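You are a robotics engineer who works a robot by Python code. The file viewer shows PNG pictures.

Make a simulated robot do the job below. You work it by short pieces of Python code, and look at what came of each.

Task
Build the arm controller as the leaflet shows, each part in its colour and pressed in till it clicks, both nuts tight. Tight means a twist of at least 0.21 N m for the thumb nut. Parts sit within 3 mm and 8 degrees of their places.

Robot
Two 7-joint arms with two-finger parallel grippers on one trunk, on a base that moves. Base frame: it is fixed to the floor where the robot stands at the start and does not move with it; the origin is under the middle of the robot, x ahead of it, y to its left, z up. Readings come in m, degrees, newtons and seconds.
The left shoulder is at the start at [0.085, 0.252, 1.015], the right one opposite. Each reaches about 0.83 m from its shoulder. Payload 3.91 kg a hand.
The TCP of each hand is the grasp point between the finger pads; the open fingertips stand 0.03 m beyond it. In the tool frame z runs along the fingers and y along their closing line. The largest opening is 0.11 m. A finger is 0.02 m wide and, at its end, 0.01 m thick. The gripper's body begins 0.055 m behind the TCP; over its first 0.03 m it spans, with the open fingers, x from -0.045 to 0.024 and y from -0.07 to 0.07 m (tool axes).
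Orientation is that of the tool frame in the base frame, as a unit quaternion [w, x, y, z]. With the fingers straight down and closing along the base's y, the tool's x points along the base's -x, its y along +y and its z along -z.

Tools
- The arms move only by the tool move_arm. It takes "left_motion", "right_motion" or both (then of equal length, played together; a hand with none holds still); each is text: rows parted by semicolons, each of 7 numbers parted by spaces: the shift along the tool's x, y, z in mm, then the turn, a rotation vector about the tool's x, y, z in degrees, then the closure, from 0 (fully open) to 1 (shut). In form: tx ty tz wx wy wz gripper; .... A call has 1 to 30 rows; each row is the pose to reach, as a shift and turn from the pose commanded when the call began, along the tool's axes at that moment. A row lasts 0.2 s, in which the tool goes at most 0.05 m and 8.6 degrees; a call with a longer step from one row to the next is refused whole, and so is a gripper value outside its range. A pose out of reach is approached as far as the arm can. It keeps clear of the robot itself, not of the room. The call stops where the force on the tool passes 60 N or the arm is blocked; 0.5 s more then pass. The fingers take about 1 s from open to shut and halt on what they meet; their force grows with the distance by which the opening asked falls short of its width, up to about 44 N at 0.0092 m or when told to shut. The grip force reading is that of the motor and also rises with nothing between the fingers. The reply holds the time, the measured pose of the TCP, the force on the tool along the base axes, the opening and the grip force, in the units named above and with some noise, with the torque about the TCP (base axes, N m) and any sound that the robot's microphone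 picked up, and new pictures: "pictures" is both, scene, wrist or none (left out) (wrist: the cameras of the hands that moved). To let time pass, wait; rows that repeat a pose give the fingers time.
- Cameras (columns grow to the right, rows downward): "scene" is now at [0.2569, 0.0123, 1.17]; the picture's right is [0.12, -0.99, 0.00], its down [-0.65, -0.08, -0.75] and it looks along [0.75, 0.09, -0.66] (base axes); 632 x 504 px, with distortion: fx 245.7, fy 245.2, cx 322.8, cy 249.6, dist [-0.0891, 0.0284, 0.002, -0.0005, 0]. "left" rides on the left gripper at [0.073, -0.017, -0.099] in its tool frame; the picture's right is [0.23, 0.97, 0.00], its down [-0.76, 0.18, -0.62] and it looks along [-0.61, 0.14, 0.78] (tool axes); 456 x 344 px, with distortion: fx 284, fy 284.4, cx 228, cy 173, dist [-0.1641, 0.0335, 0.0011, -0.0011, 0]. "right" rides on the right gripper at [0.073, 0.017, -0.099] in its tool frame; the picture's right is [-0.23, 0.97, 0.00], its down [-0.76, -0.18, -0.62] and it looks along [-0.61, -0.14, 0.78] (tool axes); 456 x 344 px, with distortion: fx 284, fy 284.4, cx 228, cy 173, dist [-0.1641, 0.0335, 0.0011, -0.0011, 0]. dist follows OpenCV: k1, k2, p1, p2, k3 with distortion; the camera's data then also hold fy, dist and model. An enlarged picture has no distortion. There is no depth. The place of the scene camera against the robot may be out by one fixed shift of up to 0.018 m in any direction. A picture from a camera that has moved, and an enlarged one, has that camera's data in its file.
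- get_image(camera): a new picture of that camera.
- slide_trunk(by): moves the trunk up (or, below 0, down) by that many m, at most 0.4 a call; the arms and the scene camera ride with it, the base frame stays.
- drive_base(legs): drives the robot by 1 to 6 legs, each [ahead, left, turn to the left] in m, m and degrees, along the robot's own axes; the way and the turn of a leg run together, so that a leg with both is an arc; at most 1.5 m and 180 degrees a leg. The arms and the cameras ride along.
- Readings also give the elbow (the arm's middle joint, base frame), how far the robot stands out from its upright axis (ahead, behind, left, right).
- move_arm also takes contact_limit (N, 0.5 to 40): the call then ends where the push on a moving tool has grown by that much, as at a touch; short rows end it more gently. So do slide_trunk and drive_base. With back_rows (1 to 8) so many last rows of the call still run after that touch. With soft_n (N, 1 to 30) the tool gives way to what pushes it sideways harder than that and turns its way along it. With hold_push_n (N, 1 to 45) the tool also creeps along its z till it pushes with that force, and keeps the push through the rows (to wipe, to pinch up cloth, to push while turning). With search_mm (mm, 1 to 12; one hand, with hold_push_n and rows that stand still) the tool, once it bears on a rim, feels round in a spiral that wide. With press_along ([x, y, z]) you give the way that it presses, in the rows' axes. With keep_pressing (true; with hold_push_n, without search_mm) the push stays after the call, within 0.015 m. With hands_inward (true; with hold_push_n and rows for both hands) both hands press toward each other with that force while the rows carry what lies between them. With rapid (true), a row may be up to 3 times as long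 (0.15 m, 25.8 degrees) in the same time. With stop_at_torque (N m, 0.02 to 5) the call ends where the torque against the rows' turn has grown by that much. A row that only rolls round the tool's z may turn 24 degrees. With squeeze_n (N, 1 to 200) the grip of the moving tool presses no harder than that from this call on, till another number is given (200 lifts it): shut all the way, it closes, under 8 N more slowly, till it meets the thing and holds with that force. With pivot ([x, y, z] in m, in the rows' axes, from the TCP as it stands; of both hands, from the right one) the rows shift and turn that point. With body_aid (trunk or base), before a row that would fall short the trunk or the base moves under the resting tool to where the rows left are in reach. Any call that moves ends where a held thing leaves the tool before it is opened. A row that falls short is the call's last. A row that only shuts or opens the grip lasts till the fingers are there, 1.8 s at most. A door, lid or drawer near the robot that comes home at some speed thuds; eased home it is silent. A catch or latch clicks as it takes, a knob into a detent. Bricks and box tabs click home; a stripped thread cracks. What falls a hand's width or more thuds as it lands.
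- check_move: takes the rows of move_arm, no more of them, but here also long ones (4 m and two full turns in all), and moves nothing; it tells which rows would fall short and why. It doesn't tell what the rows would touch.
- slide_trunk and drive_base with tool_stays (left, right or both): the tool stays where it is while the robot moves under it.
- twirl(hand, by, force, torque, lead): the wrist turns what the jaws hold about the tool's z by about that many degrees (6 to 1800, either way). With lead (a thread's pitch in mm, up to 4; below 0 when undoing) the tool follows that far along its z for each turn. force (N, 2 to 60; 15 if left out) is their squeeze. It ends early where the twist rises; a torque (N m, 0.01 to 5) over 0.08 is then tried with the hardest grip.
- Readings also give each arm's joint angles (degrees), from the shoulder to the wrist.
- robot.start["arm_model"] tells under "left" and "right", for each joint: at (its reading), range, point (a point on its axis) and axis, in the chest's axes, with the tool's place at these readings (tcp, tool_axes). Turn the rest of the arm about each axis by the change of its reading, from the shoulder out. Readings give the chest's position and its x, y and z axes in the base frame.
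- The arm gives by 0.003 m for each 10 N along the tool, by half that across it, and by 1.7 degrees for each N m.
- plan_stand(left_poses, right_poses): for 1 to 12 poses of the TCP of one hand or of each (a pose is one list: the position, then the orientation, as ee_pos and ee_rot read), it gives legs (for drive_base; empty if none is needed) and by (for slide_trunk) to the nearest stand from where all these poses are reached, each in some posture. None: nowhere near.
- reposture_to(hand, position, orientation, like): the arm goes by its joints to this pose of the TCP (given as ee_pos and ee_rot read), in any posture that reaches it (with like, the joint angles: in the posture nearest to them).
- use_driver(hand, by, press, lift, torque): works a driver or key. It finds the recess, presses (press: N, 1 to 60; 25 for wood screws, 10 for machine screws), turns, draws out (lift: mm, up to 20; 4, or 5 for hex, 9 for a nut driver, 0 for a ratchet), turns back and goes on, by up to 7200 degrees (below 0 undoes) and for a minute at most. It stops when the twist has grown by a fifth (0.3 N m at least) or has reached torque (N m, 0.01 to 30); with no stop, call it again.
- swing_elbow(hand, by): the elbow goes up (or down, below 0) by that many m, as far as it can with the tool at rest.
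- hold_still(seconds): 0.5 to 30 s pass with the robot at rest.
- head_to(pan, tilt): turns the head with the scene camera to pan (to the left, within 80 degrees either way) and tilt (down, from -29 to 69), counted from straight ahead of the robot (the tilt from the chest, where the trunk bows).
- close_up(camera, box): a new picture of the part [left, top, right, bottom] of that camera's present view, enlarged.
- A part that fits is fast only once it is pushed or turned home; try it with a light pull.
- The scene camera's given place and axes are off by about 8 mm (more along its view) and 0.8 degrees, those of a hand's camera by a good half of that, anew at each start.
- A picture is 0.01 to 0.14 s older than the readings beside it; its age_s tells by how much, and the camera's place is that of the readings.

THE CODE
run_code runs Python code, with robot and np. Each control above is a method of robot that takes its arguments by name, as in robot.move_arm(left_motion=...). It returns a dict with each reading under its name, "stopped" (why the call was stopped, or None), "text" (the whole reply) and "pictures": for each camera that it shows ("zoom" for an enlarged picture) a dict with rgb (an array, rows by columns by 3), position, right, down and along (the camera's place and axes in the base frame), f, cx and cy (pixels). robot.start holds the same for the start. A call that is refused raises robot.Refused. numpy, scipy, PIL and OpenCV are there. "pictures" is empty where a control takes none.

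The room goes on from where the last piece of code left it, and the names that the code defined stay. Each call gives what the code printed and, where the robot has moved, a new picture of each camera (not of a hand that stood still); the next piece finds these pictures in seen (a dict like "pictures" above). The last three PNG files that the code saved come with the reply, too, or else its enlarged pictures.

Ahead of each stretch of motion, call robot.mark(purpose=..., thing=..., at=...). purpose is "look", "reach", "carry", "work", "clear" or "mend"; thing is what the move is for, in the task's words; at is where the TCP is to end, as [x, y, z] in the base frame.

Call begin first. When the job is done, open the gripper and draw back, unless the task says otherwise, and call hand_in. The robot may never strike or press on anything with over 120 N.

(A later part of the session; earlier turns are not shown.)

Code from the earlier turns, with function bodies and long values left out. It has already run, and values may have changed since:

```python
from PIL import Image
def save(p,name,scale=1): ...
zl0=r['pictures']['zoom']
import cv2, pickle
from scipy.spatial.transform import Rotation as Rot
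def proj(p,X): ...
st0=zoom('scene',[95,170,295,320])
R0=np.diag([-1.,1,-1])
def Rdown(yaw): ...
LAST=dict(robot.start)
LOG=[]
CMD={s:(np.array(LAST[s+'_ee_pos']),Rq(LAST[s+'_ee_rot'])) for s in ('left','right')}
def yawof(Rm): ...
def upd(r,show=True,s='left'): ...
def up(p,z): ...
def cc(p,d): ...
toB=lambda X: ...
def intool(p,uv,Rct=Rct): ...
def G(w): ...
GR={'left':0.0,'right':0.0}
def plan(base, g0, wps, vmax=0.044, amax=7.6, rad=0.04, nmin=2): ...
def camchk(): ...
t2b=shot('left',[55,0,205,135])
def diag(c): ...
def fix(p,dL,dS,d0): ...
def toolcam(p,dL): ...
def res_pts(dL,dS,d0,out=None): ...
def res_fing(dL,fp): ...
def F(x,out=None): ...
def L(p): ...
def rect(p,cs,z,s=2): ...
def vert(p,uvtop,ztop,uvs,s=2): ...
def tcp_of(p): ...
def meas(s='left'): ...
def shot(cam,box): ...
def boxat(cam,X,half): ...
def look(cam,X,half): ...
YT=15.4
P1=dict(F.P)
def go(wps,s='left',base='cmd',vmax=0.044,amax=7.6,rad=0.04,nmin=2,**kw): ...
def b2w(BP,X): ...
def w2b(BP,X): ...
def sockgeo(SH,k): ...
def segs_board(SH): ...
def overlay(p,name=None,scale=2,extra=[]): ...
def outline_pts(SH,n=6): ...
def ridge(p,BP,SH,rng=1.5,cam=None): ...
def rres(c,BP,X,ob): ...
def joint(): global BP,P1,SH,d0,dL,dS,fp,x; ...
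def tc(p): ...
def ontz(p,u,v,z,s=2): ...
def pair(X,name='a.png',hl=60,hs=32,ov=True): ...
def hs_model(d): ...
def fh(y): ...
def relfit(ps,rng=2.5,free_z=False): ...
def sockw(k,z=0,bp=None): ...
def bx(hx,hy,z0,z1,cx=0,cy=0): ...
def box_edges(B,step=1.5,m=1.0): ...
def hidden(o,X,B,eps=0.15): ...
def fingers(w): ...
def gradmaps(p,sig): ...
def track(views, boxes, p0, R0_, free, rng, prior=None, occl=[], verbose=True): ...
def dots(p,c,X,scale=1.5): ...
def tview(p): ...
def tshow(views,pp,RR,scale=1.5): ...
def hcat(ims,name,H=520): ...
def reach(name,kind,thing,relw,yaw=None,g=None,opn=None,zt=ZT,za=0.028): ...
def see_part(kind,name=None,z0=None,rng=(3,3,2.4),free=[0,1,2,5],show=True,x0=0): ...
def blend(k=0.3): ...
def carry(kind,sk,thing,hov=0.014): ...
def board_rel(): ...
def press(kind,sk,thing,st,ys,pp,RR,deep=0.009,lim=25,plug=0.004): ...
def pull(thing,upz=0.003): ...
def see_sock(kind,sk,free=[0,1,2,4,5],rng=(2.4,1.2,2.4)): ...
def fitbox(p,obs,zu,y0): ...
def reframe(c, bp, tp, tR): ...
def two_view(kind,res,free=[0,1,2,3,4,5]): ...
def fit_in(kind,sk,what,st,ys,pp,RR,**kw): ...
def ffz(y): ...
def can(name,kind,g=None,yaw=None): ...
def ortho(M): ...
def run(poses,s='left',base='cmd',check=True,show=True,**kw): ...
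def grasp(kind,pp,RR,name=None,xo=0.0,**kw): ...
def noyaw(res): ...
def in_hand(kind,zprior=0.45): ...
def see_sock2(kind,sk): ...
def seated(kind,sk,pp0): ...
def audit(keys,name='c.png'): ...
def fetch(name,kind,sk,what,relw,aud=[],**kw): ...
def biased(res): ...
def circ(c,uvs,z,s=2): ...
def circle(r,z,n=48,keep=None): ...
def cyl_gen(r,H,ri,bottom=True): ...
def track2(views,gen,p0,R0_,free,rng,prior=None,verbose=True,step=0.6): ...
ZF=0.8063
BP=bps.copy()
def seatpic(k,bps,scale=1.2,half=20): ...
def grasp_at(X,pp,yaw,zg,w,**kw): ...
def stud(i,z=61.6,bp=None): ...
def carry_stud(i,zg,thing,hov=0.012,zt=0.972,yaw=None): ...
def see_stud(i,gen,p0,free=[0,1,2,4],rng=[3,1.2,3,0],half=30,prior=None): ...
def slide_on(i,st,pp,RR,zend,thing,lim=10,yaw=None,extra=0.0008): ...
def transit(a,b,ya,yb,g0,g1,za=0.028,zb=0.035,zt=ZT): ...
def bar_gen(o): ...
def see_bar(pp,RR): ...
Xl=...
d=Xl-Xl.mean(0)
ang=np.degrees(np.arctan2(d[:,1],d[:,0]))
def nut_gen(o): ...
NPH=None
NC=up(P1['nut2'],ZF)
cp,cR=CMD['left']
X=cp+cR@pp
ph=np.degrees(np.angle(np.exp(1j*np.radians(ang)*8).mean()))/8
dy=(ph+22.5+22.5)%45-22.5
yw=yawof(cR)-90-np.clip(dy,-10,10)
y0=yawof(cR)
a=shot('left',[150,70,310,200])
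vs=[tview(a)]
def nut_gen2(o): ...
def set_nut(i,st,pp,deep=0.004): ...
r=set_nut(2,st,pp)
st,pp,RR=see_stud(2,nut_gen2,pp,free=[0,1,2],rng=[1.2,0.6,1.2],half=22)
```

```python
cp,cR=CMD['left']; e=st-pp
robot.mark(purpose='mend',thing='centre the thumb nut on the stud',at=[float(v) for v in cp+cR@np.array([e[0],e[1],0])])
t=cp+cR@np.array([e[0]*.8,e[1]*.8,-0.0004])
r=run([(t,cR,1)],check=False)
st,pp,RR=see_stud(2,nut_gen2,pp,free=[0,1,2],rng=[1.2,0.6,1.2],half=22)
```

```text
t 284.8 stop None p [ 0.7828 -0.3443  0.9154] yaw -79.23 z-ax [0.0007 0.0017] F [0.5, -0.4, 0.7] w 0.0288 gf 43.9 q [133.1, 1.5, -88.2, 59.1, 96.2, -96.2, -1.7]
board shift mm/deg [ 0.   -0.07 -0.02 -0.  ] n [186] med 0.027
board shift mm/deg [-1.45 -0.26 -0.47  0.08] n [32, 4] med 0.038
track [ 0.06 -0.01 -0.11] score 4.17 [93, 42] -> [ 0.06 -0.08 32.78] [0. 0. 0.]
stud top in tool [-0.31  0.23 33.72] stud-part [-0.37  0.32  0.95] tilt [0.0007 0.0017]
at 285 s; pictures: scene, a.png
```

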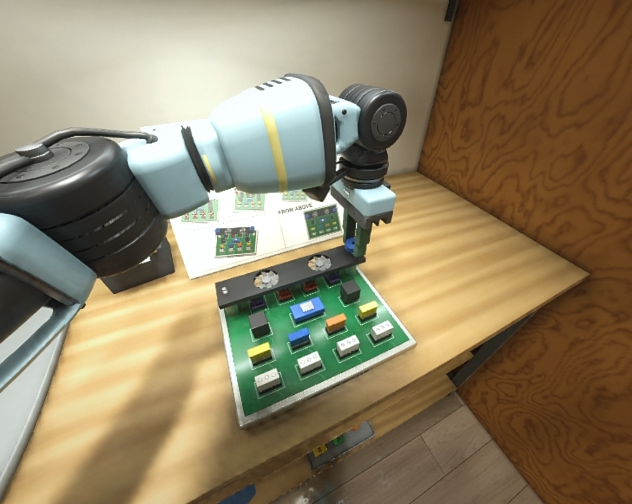

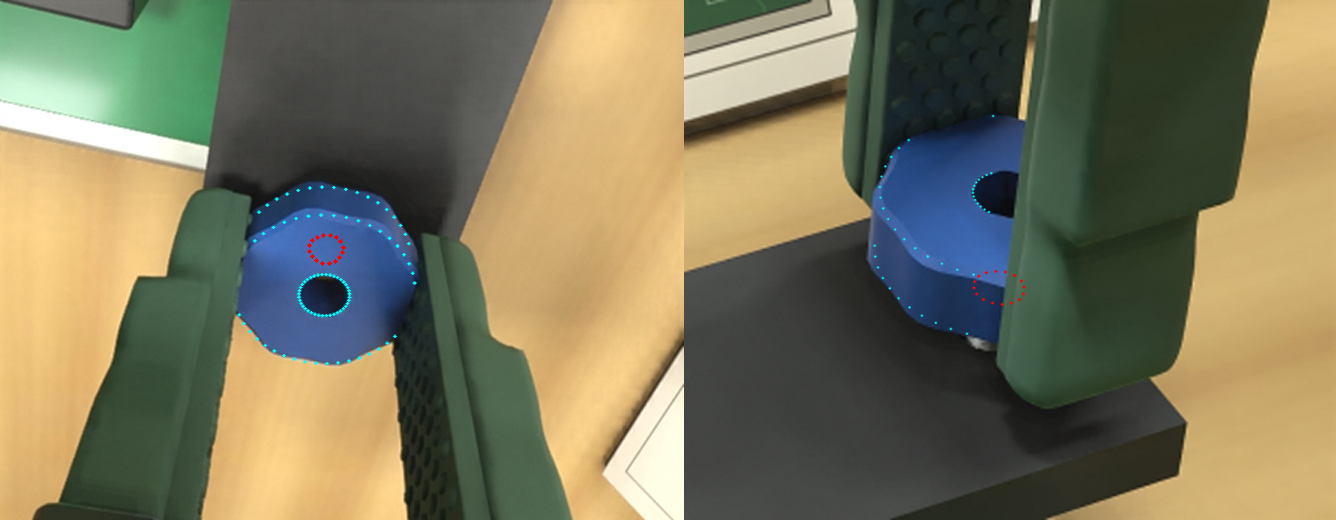

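```python
robot.mark(purpose='work',thing='start the thumb nut on the right stud',at=[float(v) for v in stud(2)+[0,0,0.030]])
rows='; '.join(['0 0 0.7 0 0 0 1','0 0 1.4 0 0 0 1','0 0 2 0 0 0 1']+['0 0 2 0 0 %.1f 1'%a_ for a_ in np.arange(15,151,15)])
print(robot.check_move(left_motion=rows)['text'])
r=upd(robot.move_arm(left_motion=rows,hold_push_n=4,stop_at_torque=0.15)); CMD['left']=meas(); print(r['text'].split('head pan')[1],r['left_moment'],[l for l in r['text'].split('\n') if 'joints allow' in l])
def nut_scene(i,z0,name='a.png'):
    bps=relfit([shot('scene',[225,250,425,425])]); b=look('scene',stud(i,66),20); S=stud(i,z0,bps); tp,tR=meas()
    vs=[(b,L(b),(tp,tR),LAST['left_width'])]
    pp,RR=track2(vs,nut_gen2,S,R0,[0,1,2],[0,0,4.2],prior=[.35,.35,20],verbose=False); print('nut underside in board frame',np.round(w2b(bps,pp)[0],2),'score %.2f'%track.score)
    hcat(tshow(vs,pp,RR)+[shot('left',[150,70,310,200])['rgb']],name,450); return w2b(bps,pp)[0]
_=nut_scene(2,59)
```

```text
every row is in reach
t 287.9 stop None p [ 0.783  -0.3445  0.9134] yaw 130.85 z-ax [ 0.0014 -0.0024] F [-0.4, -0.3, 4.8] w 0.0288 gf 43.8 q [128.6, 1.5, -80.4, 59.8, 88.5, -100.2, -151.2]
, tilt: [6.7, 41.0] [0.01, 0.0, 0.04] ["left joints allow a turn about the tool's z of: [20.0, -320.0]"]
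board shift mm/deg [-0.07 -0.02 -0.01 -0.02] n [185] med 0.027
nut underside in board frame [  65.77 -115.08   59.78] score 3.49
at 288 s; pictures: scene, left, a.png
```

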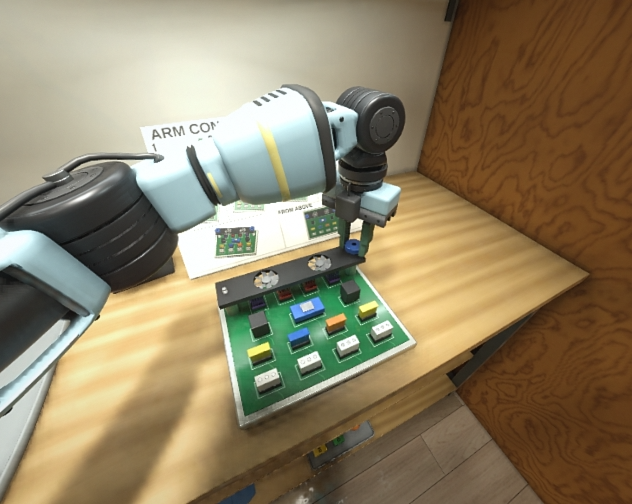

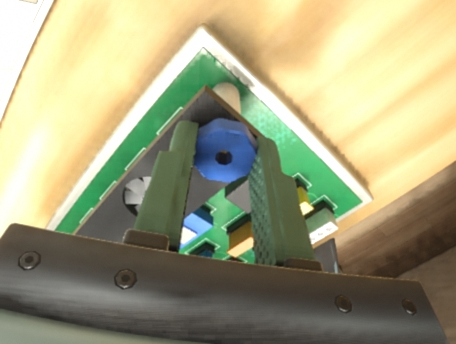

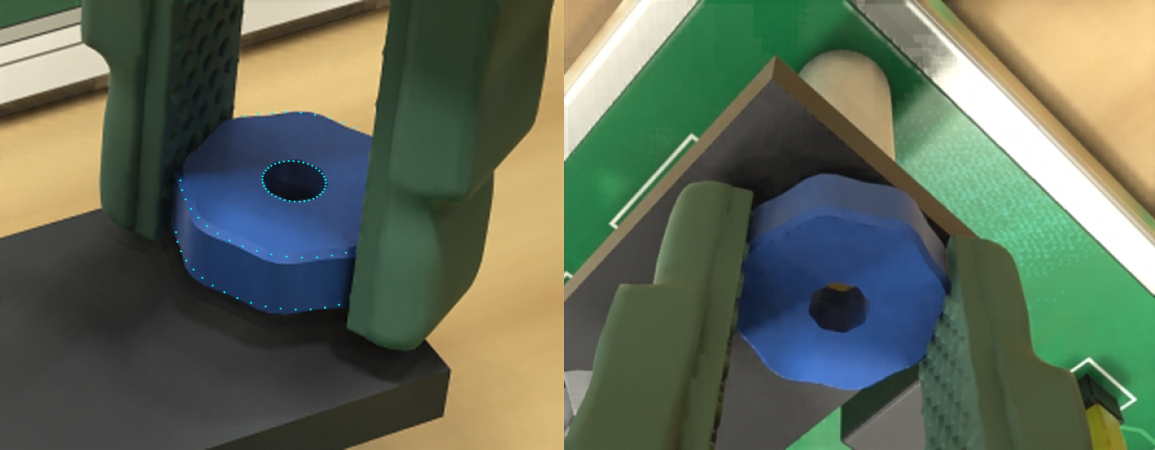

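```python
robot.mark(purpose='work',thing='screw the right thumb nut down',at=[float(v) for v in stud(2,54.7)+[0,0,0.033]])
r=upd(robot.twirl(hand='left',by=720,force=15,torque=0.3,lead=1.25)); CMD['left']=meas(); print(r['text'].split('head pan')[1],r['left_moment'],[l for l in r['text'].split('\n') if 'joints allow' in l])
_=nut_scene(2,57.5)
```

```text
t 335.2 stop None p [ 0.784  -0.3429  0.91  ] yaw 129.81 z-ax [ 0.0062 -0.0105] F [0.8, -0.6, 0.2] w 0.0453 gf 0.1 q [118.4, -1.2, -61.7, 60.9, 69.4, -110.4, -154.0]
, tilt: [6.7, 41.0]
fingers rolled: 720.0
strokes: 5 [-0.01, -0.01, 0.0] []
board shift mm/deg [ 0.   -0.02 -0.02 -0.01] n [183] med 0.029
nut underside in board frame [  65.73 -115.14   57.28] score 3.39
at 335 s; pictures: scene, left, a.png
```

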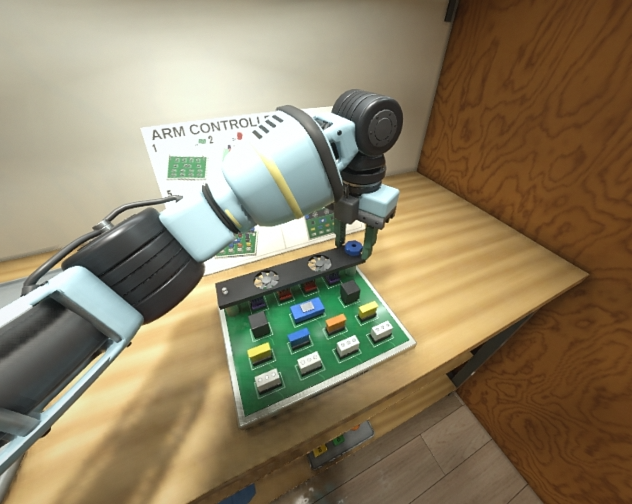

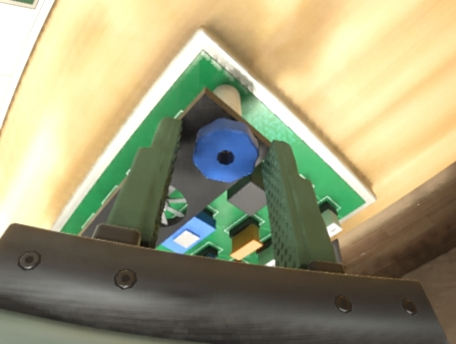

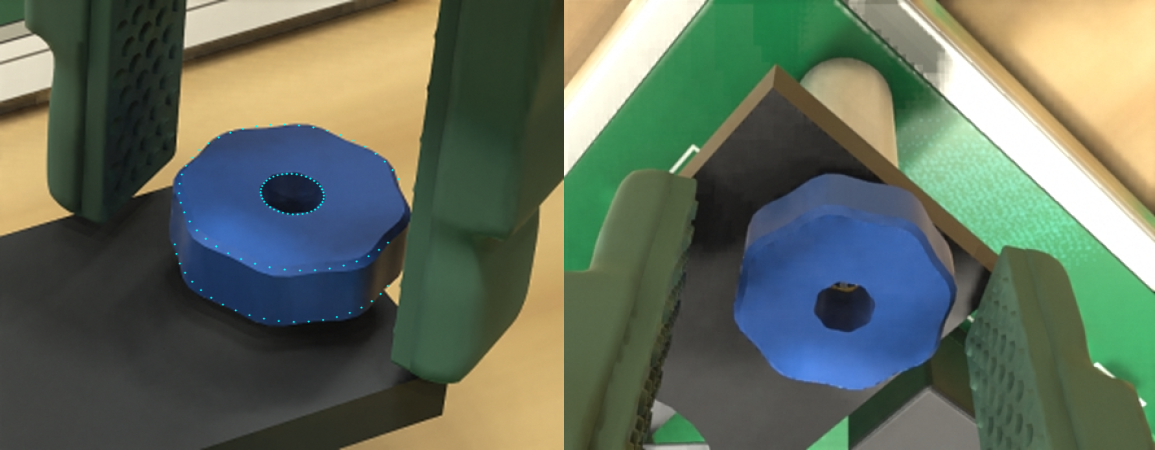

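```python
print('elbow',LAST['left_elbow'],[l['left_elbow'] for l in LOG[-4:]],LAST['chest position'])
assert LAST['left_elbow'][2]>0.93
r=upd(robot.twirl(hand='left',by=1000,force=15,torque=0.3,lead=1.25)); CMD['left']=meas(); print(r['text'].split('head pan')[1],r['left_moment'],LAST['left_elbow'])
_=nut_scene(2,55.5)
```

```text
elbow [0.6844, -0.0661, 0.9992] [[0.6837, -0.056, 1.0691], [0.6879, -0.0514, 1.0634], [0.6886, -0.055, 1.0464], [0.6844, -0.0661, 0.9992]] [0.2835, -0.1536, 1.0325]
t 391.9 stop the twist at the wrist rose to the torque asked for p [ 0.7833 -0.3425  0.9084] yaw -60.03 z-ax [ 0.0072 -0.0062] F [-0.7, -0.6, 0.1] w 0.0459 gf 0.1 q [114.0, -4.3, -52.8, 60.4, 59.1, -115.3, 13.4]
, tilt: [6.7, 41.0]
fingers rolled: 582.0
strokes: 6
stopped: the twist at the wrist rose to the torque asked for [0.02, -0.01, 0.0] [0.6756, -0.0787, 0.9788]
board shift mm/deg [ 0.14  0.01 -0.01  0.05] n [184] med 0.032
nut underside in board frame [  65.77 -115.11   55.25] score 3.44
at 392 s; pictures: scene, left, a.png
```

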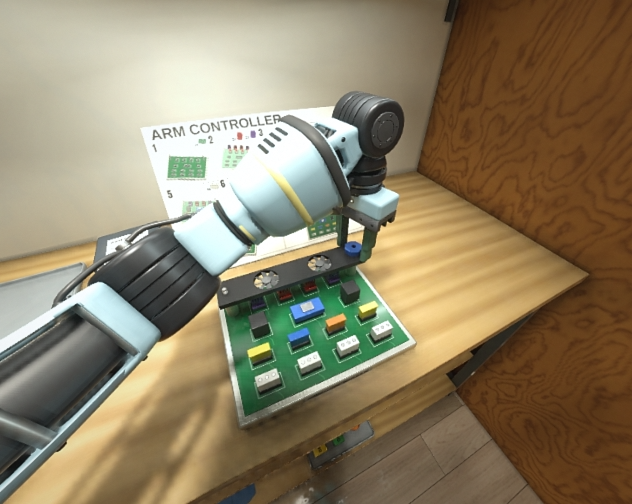

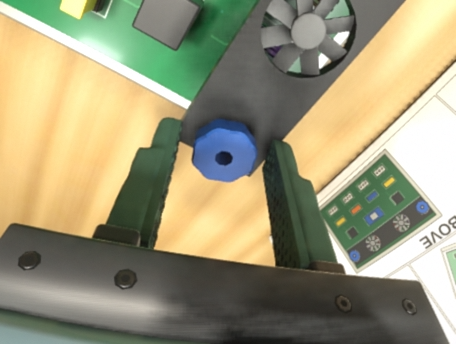

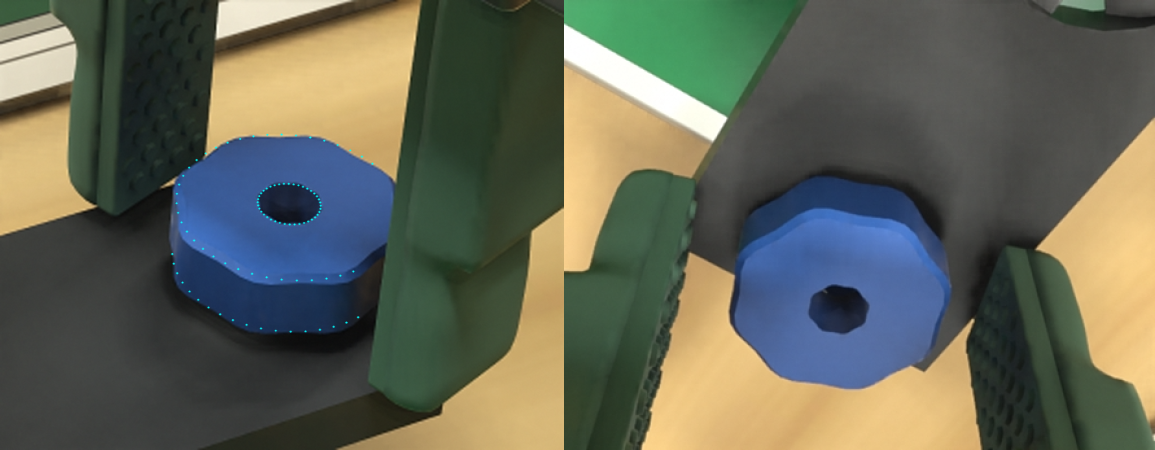

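```python
ex_=np.array([np.cos(np.radians(YT)),np.sin(np.radians(YT)),0]); ey_=np.cross([0,0,1],ex_)
def rectify(p,C,z,half=70,ppm=4):
    n=half*2*ppm; jj,ii=np.meshgrid(np.arange(n),np.arange(n)); X=up(C,z)+((half-ii.ravel()/ppm)[:,None]*ex_+(half-jj.ravel()/ppm)[:,None]*ey_)/1000
    uv=proj(L(p),X).astype(np.float32); im=cv2.remap(p['rgb'],uv[:,0].reshape(n,n),uv[:,1].reshape(n,n),cv2.INTER_CUBIC)
    for a_ in range(-60,61,10):
        for b_ in range(-60,61,10): cv2.circle(im,((half+a_)*ppm,(half+b_)*ppm),4 if a_==b_==0 else 2,(255,0,0),-1)
    return im
Image.fromarray(np.hstack([rectify(p_,P1['nut1'],0.815) for p_ in (zl0,st0,t2b)])).save('a.png'); _=robot.get_image(camera='left')
```

```text
at 392 s; pictures: a.png
```

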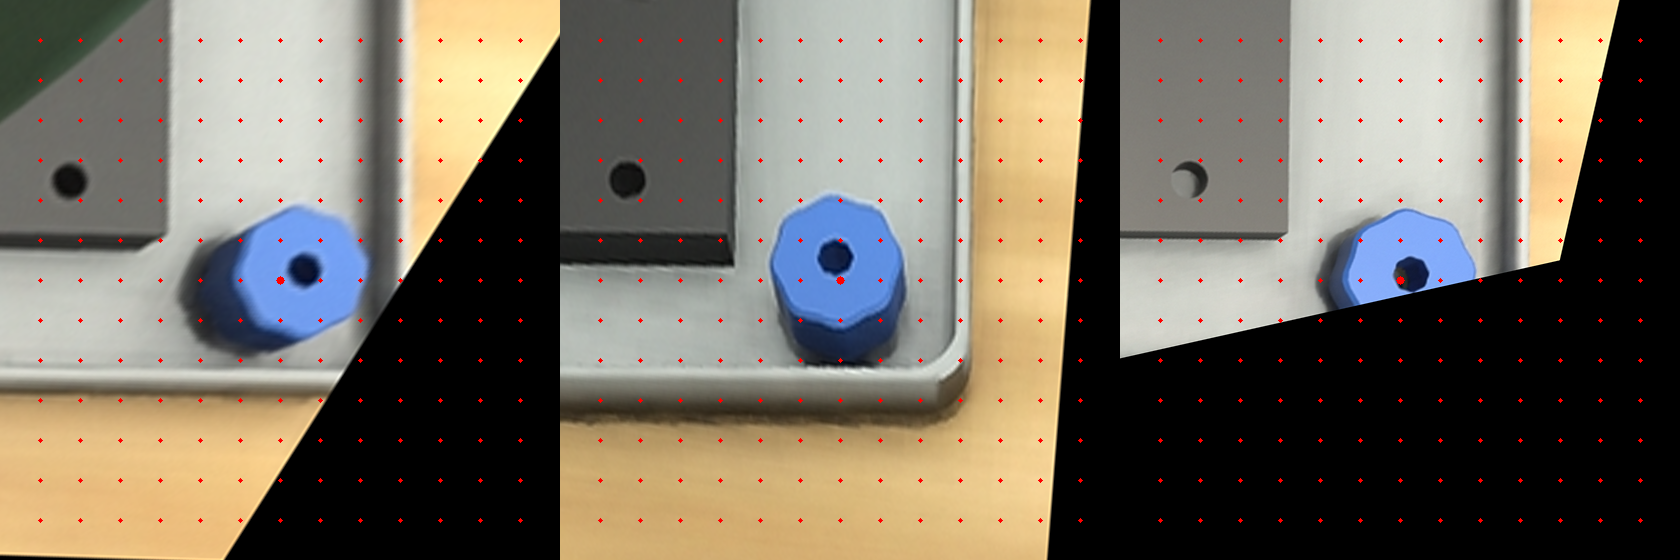

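```python
GR['left']=G(0.046); cp,cR=meas(); CMD['left']=(cp,Rdown(yawof(cR))); y0=yawof(cR)
robot.mark(purpose='clear',thing='draw back from the right thumb nut',at=[float(v) for v in up(cp,0.95)])
r=go([(up(cp,0.95),Rdown(y0),G(.046))],vmax=0.025); print(LAST['left_elbow'])
r=upd(robot.swing_elbow(hand='left',by=0.06)); print(LAST['left_elbow'],r['text'].split('head pan')[1])
blend()
robot.mark(purpose='reach',thing='near thumb nut in the tray',at=[float(v) for v in up(P1['nut1'],ZF+0.035)])
r=go([([0.73,-0.05,0.955],Rdown(-25),G(.046)),([0.675,0.215,0.945],Rdown(YT),G(.044))],rad=0.1); blend(); print(LAST['left_elbow'])
_=nut_scene(2,55.3)
```

```text
t 393.2 stop None p [ 0.783  -0.3446  0.9503] yaw -59.93 z-ax [ 0.0076 -0.008 ] F [0.7, -0.8, -0.4] w 0.0459 gf 0.1 q [120.5, -4.2, -56.0, 57.1, 65.9, -115.3, 14.1]
[0.6761, -0.0803, 1.0174]
t 394.4 stop None p [ 0.7829 -0.3446  0.9509] yaw -59.90 z-ax [ 0.0084 -0.0079] F [-0.4, -0.1, 0.0] w 0.0459 gf 0.1 q [133.3, 0.6, -81.3, 57.1, 92.3, -101.6, 17.0]
[0.6856, -0.0541, 1.0754] , tilt: [6.7, 41.0]
meas-cmd [-0.4 -2.1  0.9] [-0.45 -0.48  0.13]
t 397.9 stop None p [0.6733 0.2136 0.9437] yaw 15.37 z-ax [ 0.0089 -0.0033] F [0.8, 0.3, -0.2] w 0.0439 gf 0.0 q [135.8, 102.2, -76.4, 127.4, 103.3, -110.2, 62.4]
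meas-cmd [-1.7 -1.4 -1.3] [-0.19 -0.51 -0.03]
[0.4562, 0.4034, 1.0197]
board shift mm/deg [ 0.17 -0.04  0.01  0.04] n [188] med 0.032
nut underside in board frame [  65.72 -115.12   55.32] score 3.57
at 398 s; pictures: scene, left, a.png
```

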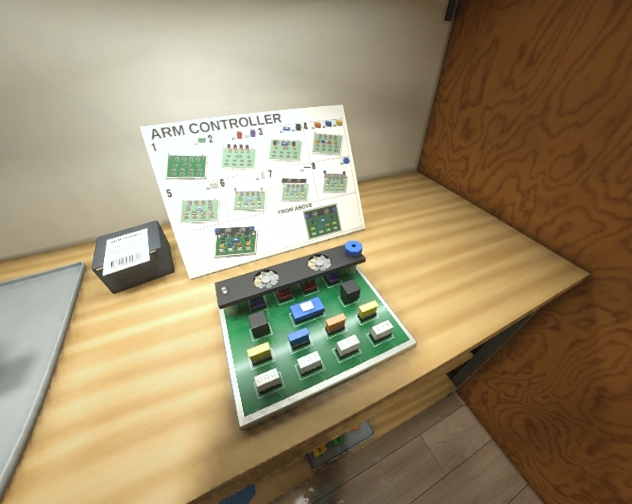

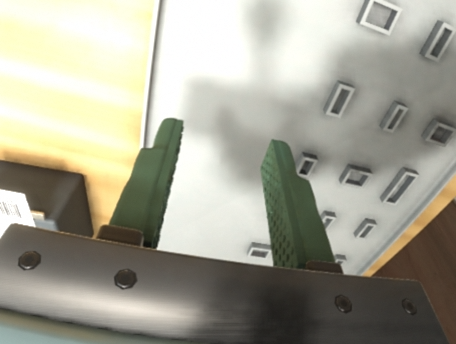

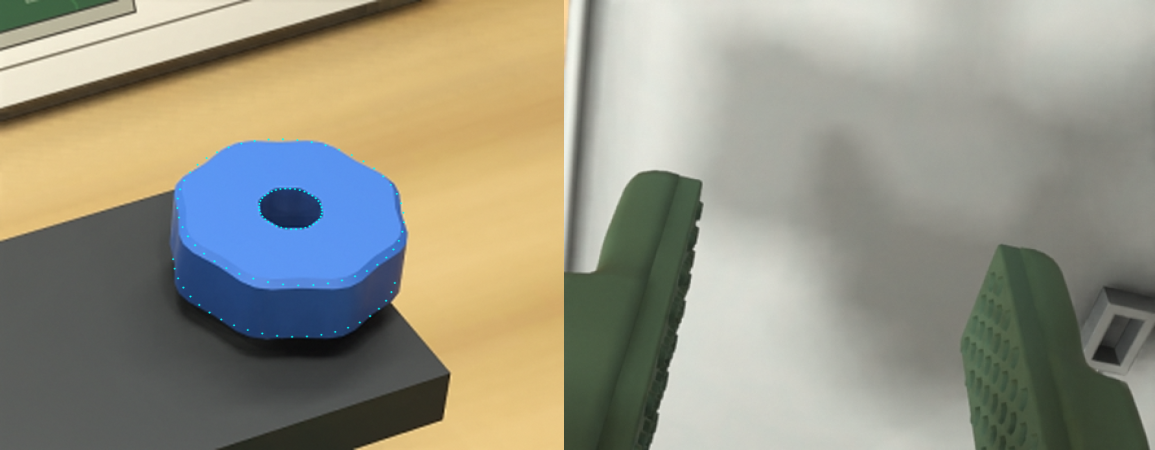

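```python
cR_before=ortho(0.6*meas()[1]+0.4*CMD['left'][1])
r=upd(robot.drive_base(legs=[[-0.023,-0.0985,0]])); print(r['robot x, y, heading'],r['text'].split('head pan')[1])
mp,mR=meas(); CMD['left']=(mp,ortho(0.5*mR+0.5*Rot.from_euler('z',yawof(mR)-yawof(cR_before),degrees=True).as_matrix()@cR_before))
bps=relfit([shot('scene',[190,200,400,400])],rng=4)
NC=up(P1['nut1'],ZF)+[*(bps-BP)[:2],0]; BP=bps.copy(); YB=np.degrees(BP[3])
g=NC+[0,0,0.047]
r=go([(g+[0.004,0,0.035],Rdown(YT),G(.044)),(g,Rdown(YT),G(.042))],vmax=0.03); blend(); print(LAST['left_elbow'])
a=shot('left',[150,50,310,190]); vs=[tview(a)]; pp,RR=track2(vs,nut_gen,np.array([0,0,.047]),np.eye(3),[0,1,2],[6,5.4,3.6],prior=[30,30,3]); hcat(tshow(vs,pp,RR,2),'a.png',690)
```

```text
t 399.7 stop None p [0.6181 0.1317 0.9438] yaw 15.40 z-ax [ 0.0081 -0.    ] F [0.0, -0.2, 0.1] w 0.0439 gf 0.1 q [135.8, 102.1, -76.4, 127.5, 103.4, -110.2, 62.5]
[0.1658, -0.2172, -19.7] , tilt: [6.7, 41.0]
board shift mm/deg [0.07 0.27 0.22 0.05] n [188] med 0.038
t 401.4 stop None p [0.5704 0.1558 0.8518] yaw 15.46 z-ax [ 0.001  -0.0005] F [1.0, -0.1, 0.3] w 0.0421 gf 0.0 q [126.7, 116.9, -87.2, 137.5, 92.8, -93.8, 55.6]
meas-cmd [ 0.2  2.6 -1.5] [-0.03 -0.06  0.06]
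[0.3164, 0.3278, 1.0199]
track [ 0.53 -0.74  0.14] score 4.12 [88] -> [ 0.53 -0.74 47.14] [0. 0. 0.]
at 401 s; pictures: scene, right, left, a.png
```

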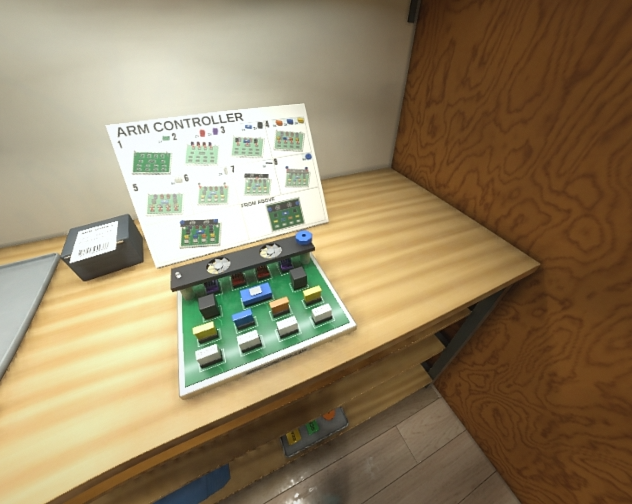

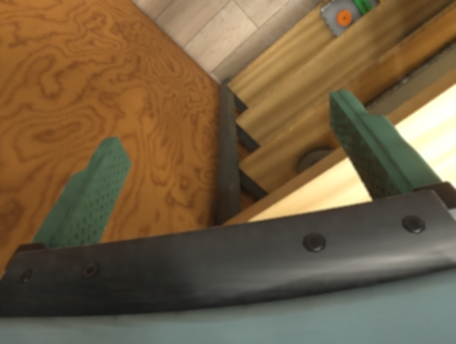

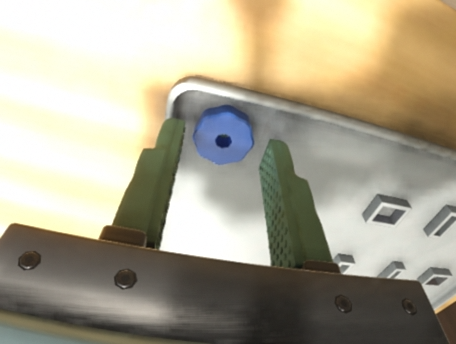

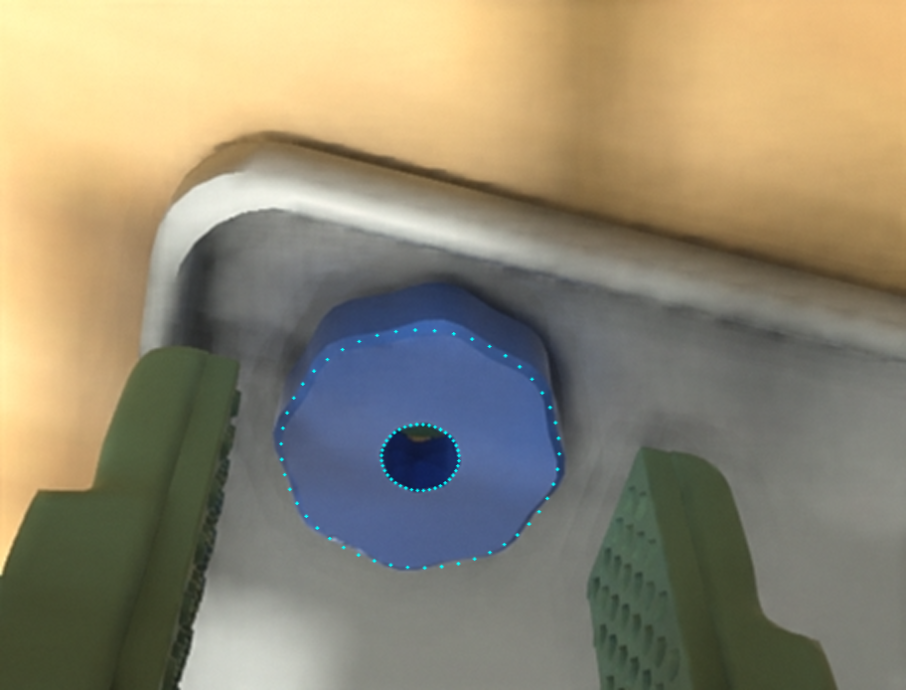

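```python
print('rim inner',ontz(a,178,275,.0385),ontz(a,172,335,.0385))
cp,cR=CMD['left']; CMD['left']=(NC-cR@pp,cR); Rg=Rdown(yawof(cR)); g=NC-Rg@np.array([0,-0.0002,0.041])
r=run([(g+[0,0,0.004],Rg,G(.040)),(g+[0,0,0.0015],Rg,G(.0385)),(g,Rg,G(.0385))],contact_limit=3)
a=shot('left',[150,50,310,190]); vs=[tview(a)]; pp,RR=track2(vs,nut_gen,np.array([0,0,.041]),np.eye(3),[0,1,2],[2.4,2.4,2.4],prior=[30,30,2]); hcat(tshow(vs,pp,RR,2),'a.png',500)
```

```text
rim inner [ 13.2347 -30.3465  38.5   ] [  6.0899 -30.1756  38.5   ]
t 402.5 stop None p [0.5706 0.1533 0.8454] yaw 15.61 z-ax [0.0012 0.0007] F [-0.5, 0.2, 0.5] w 0.0382 gf 0.1 q [127.8, 116.8, -89.3, 137.8, 91.6, -93.4, 56.1]
track [-0.32  1.28  0.18] score 4.14 [88] -> [-0.32  1.28 41.18] [0. 0. 0.]
at 403 s; pictures: scene, left, a.png
```

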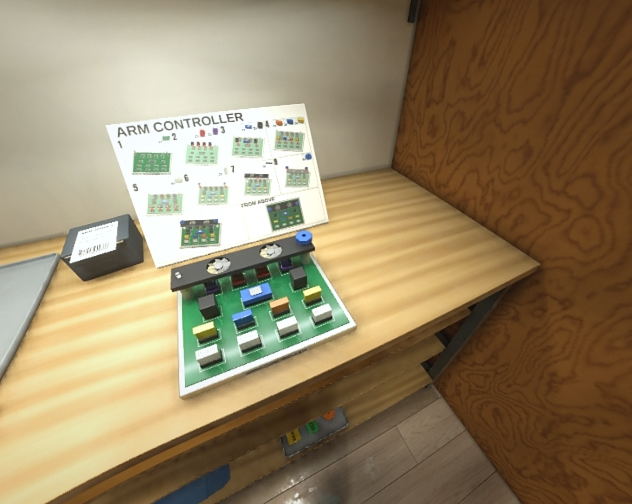

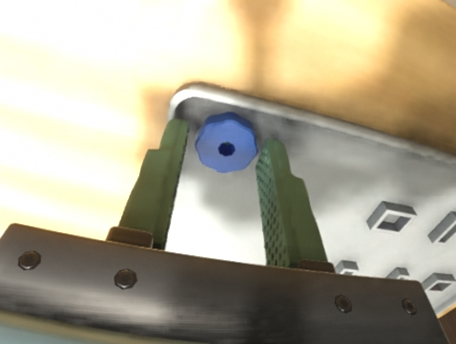

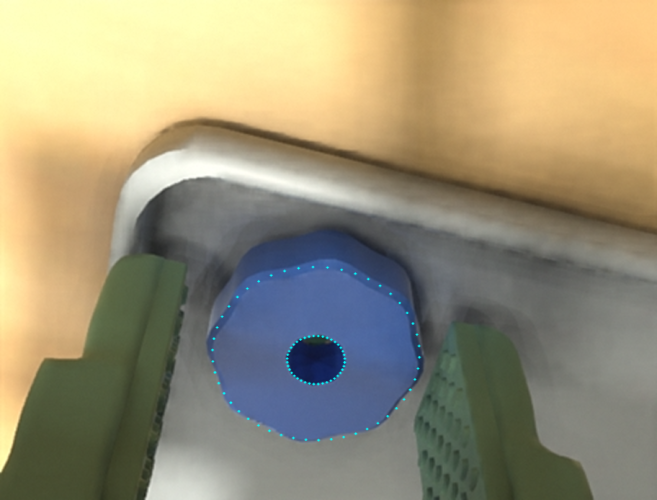

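```python
cp,cR=CMD['left']; t=cp+cR@np.array([-0.0002,0.0011,0])
r=run([(t,cR,G(.035)),(t-[0,0,0.0015],cR,G(.035)),(t-[0,0,0.004],cR,G(.035)),(t-[0,0,0.0068],cR,G(.035))],contact_limit=3)
a=shot('left',[150,50,310,190]); vs=[tview(a)]; pp,RR=track2(vs,nut_gen,np.array([0,0,.035]),np.eye(3),[0,1,2],[2.4,2.4,3.6],prior=[30,30,3]); hcat(tshow(vs,pp,RR,2),'t.png',400)
assert abs(pp[1])<0.0015 and abs(pp[0])<0.002 and pp[2]<0.0395
cp,cR=CMD['left']; r=run([(cp,cR,1.0)],check=False)
a=shot('left',[150,50,310,190]); vs=[tview(a)]; pp,RR=track2(vs,nut_gen,pp,np.eye(3),[0,1,2],[1.2,1.2,1.2],prior=[30,30,2]); hcat(tshow(vs,pp,RR,2),'a.png',400)
```

```text
t 403.6 stop None p [0.5701 0.1551 0.8411] yaw 15.52 z-ax [0.0008 0.0002] F [-0.4, 0.1, -0.3] w 0.0355 gf 0.0 q [127.2, 117.1, -90.2, 137.7, 90.8, -92.4, 55.6]
track [-0.24 -1.    0.72] score 4.06 [88] -> [-0.24 -1.   35.72] [0. 0. 0.]
t 404.2 stop None p [0.5702 0.1551 0.8412] yaw 15.52 z-ax [0.0008 0.0003] F [0.1, -0.1, -0.3] w 0.0307 gf 44.4 q [127.2, 117.2, -90.2, 137.7, 90.8, -92.4, 55.6]
track [-0.1   1.02  0.17] score 4.04 [81] -> [-0.34  0.02 35.88] [0. 0. 0.]
at 404 s; pictures: scene, left, t.png, a.png
```

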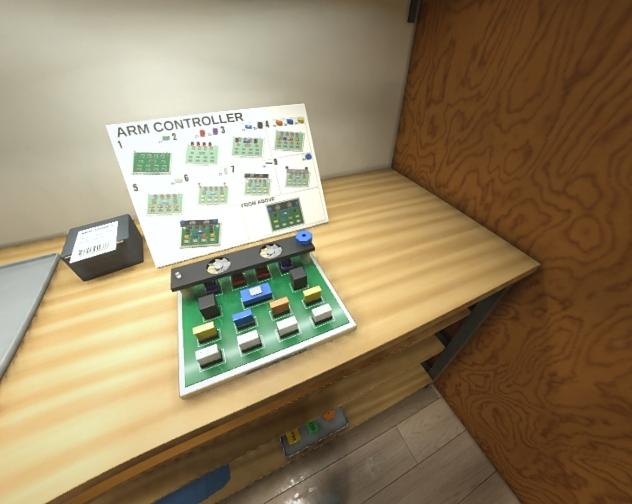

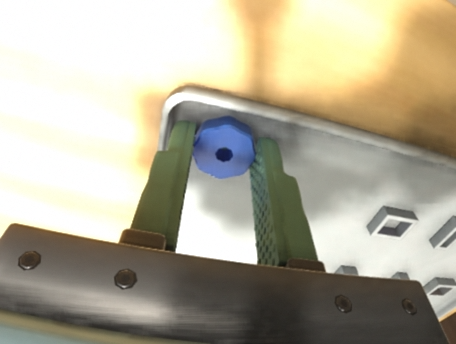

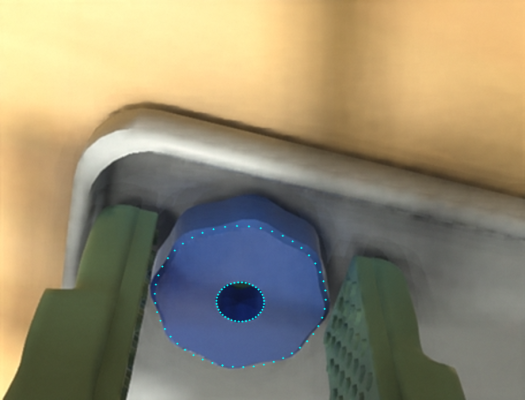

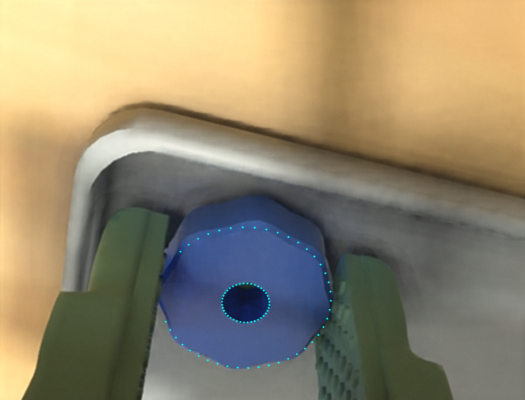

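```python
SBOX=[170,245,365,400]
def see_stud(i,gen,p0,free=[0,1,2,4],rng=[3,1.2,3,0],half=30,prior=None):
    see_sock.bps=bps=relfit([shot('scene',SBOX)]); see_sock.bpl=bpl=board_rel(); tp,tR=meas(); st=tR.T@(stud(i,bp=bpl)-tp)
    a=shot('left',[135,60,325,235]); b=look('scene',tp+tR@p0+[0,0,0.006],half)
    vs=[tview(a),(b,reframe(L(b),bps,tp,tR),(np.zeros(3),np.eye(3)),a['w'])]
    pp,RR=track2(vs,gen,p0,np.eye(3),free,rng,prior); ims=tshow(vs,pp,RR)
    for v,im in zip(vs,ims):
        for u,v_ in proj(v[1],st+circle(3.15,0,16)[0]/1000): cv2.circle(im,(int((u+.5)*1.5),int((v_+.5)*1.5)),2,(255,0,0),-1)
    hcat(ims,'a.png',480); print('stud top in tool',np.round(st*1000,2),'stud-part',np.round((st-pp)*1000,2),'tilt',tR[:2,2])
    return st,pp,RR
def nut_scene(i,z0,name='a.png'):
    bps=relfit([shot('scene',SBOX)]); b=look('scene',stud(i,66),20); S=stud(i,z0,bps); tp,tR=meas()
    vs=[(b,L(b),(tp,tR),LAST['left_width'])]
    pp,RR=track2(vs,nut_gen2,S,R0,[0,1,2],[0,0,4.2],prior=[.35,.35,20],verbose=False); print('nut underside in board frame',np.round(w2b(bps,pp)[0],2),'score %.2f'%track.score)
    hcat(tshow(vs,pp,RR)+[shot('left',[150,70,310,200])['rgb']],name,450); return w2b(bps,pp)[0]
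cp,cR=CMD['left']; CMD['left']=(NC-cR@pp,cR); cp=CMD['left'][0]; t=stud(1)+[0,0,pp[2]+0.013]; y0=yawof(cR)
robot.mark(purpose='carry',thing='thumb nut to the left stud',at=[float(v) for v in t-[0,0,0.015]])
r=go([(cp+[0,0,0.025],cR,1),(up(cp+[0.02,-0.01,0],0.93),Rdown(y0-5),1),([0.68,0.02,0.955],Rdown(-35),1),(up(t+[-0.004,0.01,0],0.955),Rdown(YB-88),1),(t,Rdown(YB-90),1)],rad=0.035); blend(); print(LAST['left_elbow'])
st,pp,RR=see_stud(1,nut_gen2,pp,free=[0,1,2],rng=[1.8,1.2,1.8],half=22)
```

```text
t 407.8 stop None p [ 0.742  -0.1166  0.9306] yaw -79.13 z-ax [-0.0019 -0.0002] F [-0.6, 0.5, -0.5] w 0.0307 gf 44.5 q [130.2, 53.4, -80.0, 104.6, 97.0, -103.1, -7.2]
meas-cmd [ 0.9  1.5 -0.7] [-0.01  0.11 -0.03]
[0.6213, 0.1563, 1.0451]
board shift mm/deg [-0.11 -0.   -0.03 -0.  ] n [189] med 0.033
board shift mm/deg [-2.13  0.93  1.2  -0.09] n [112, 2] med 0.037
track [ 0.03 -0.06  0.05] score 4.15 [100, 25] -> [-0.32 -0.04 35.93] [0. 0. 0.]
stud top in tool [-0.13 -2.79 46.99] stud-part [ 0.19 -2.75 11.06] tilt [-0.0019 -0.0002]
at 408 s; pictures: scene, left, a.png
```

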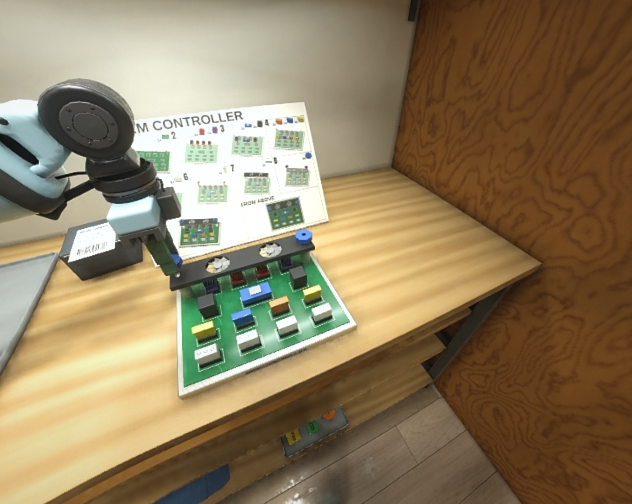

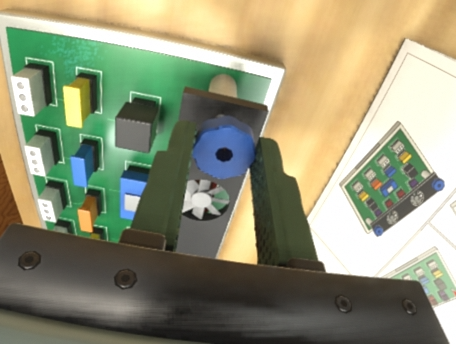

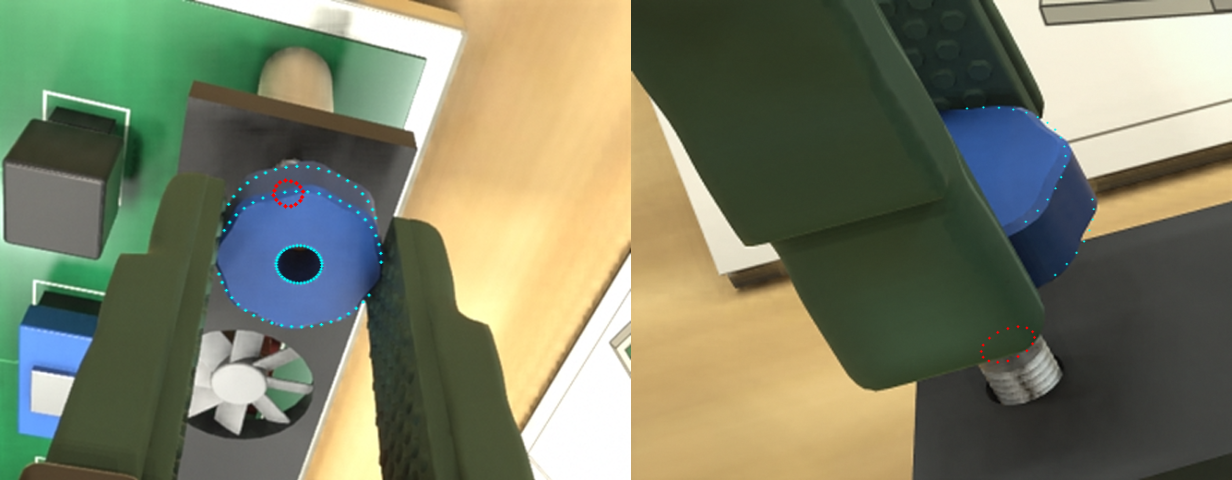

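```python
cp,cR=CMD['left']; e=st-pp; t=cp+cR@np.array([e[0]*.8,e[1]*.8,0])
r=run([(t-[0,0,0.003],cR,1),(t-[0,0,e[2]-0.006],cR,1),(t-[0,0,e[2]-0.0045],cR,1)],contact_limit=4)
st,pp,RR=see_stud(1,nut_gen2,pp,free=[0,1,2],rng=[1.2,0.6,1.2],half=22)
```

```text
t 408.8 stop None p [ 0.7411 -0.1172  0.924 ] yaw -78.87 z-ax [-0.0005  0.0024] F [0.9, -0.3, 0.2] w 0.0307 gf 44.1 q [129.5, 53.7, -80.1, 105.5, 96.7, -102.5, -6.6]
board shift mm/deg [-0.06 -0.07 -0.01  0.  ] n [190] med 0.033
board shift mm/deg [ 0.27  0.53 -0.42  0.12] n [112, 2] med 0.055
track [-0.39  0.1   0.58] score 4.03 [100, 25] -> [-0.71  0.05 36.51] [0. 0. 0.]
stud top in tool [-0.41 -0.07 42.07] stud-part [ 0.31 -0.12  5.56] tilt [-0.0005  0.0024]
at 409 s; pictures: scene, left, a.png
```

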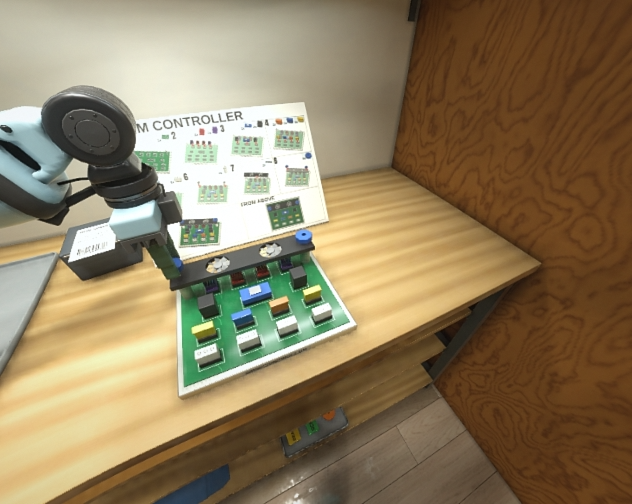

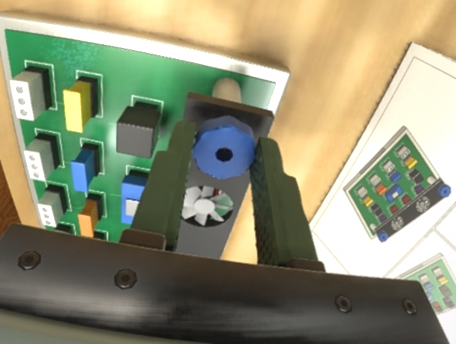

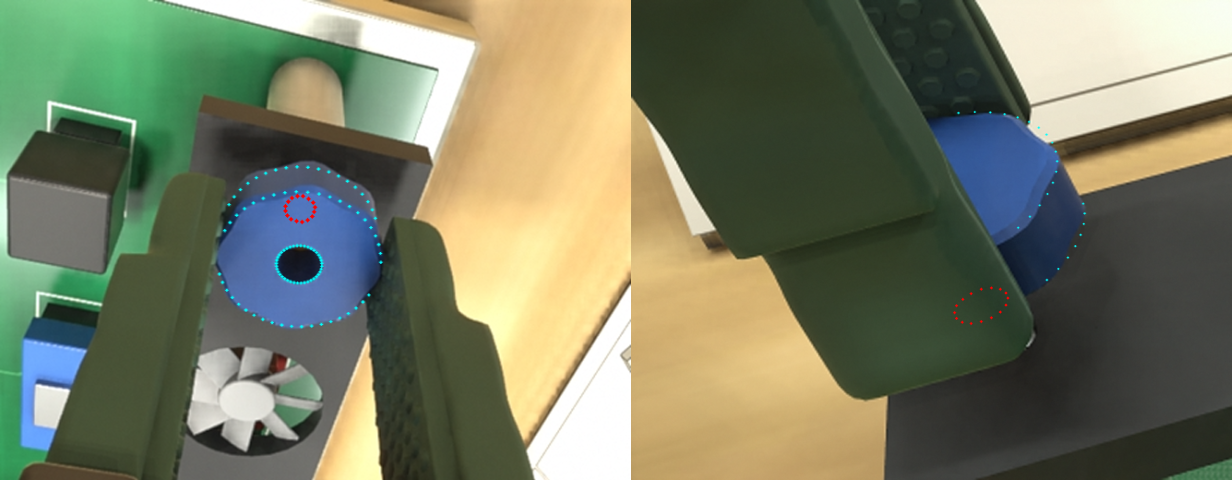

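```python
cp,cR=CMD['left']; e=st-pp
r=run([(cp-[0,0,z],cR,1) for z in (0.002,0.004,0.0055,0.007,e[2]+0.0028)],contact_limit=5)
st,pp,RR=see_stud(1,nut_gen2,np.array([-0.0003,0,0.0359]),free=[0,1,2],rng=[1.2,0.6,1.2],half=22,prior=[5,5,.6])
```

```text
t 410.4 stop stopped in row 5 (left hand): the force on the tool changed by as much as was asked; the commanded pose now lies on the row's line, as far along as the tool got p [ 0.7407 -0.1186  0.9165] yaw -79.02 z-ax [-0.0016  0.0001] F [0.9, 0.5, 0.2] w 0.0307 gf 43.8 q [128.7, 53.9, -80.3, 105.9, 96.0, -101.8, -6.5]
    ["stopped in row 5 (left hand): the force on the tool changed by as much as was asked; the commanded pose now lies on the row's line, as far along as the tool got"]
board shift mm/deg [-0.13  0.14  0.    0.03] n [190] med 0.031
board shift mm/deg [-0.69 -0.54 -0.   -0.04] n [106, 2] med 0.028
track [-0.13  0.02  0.2 ] score 3.93 [100, 25] -> [-0.43  0.02 36.1 ] [0. 0. 0.]
stud top in tool [-0.06 -0.21 34.18] stud-part [ 0.37 -0.23 -1.93] tilt [-0.0016  0.0001]
at 410 s; pictures: scene, left, a.png
```

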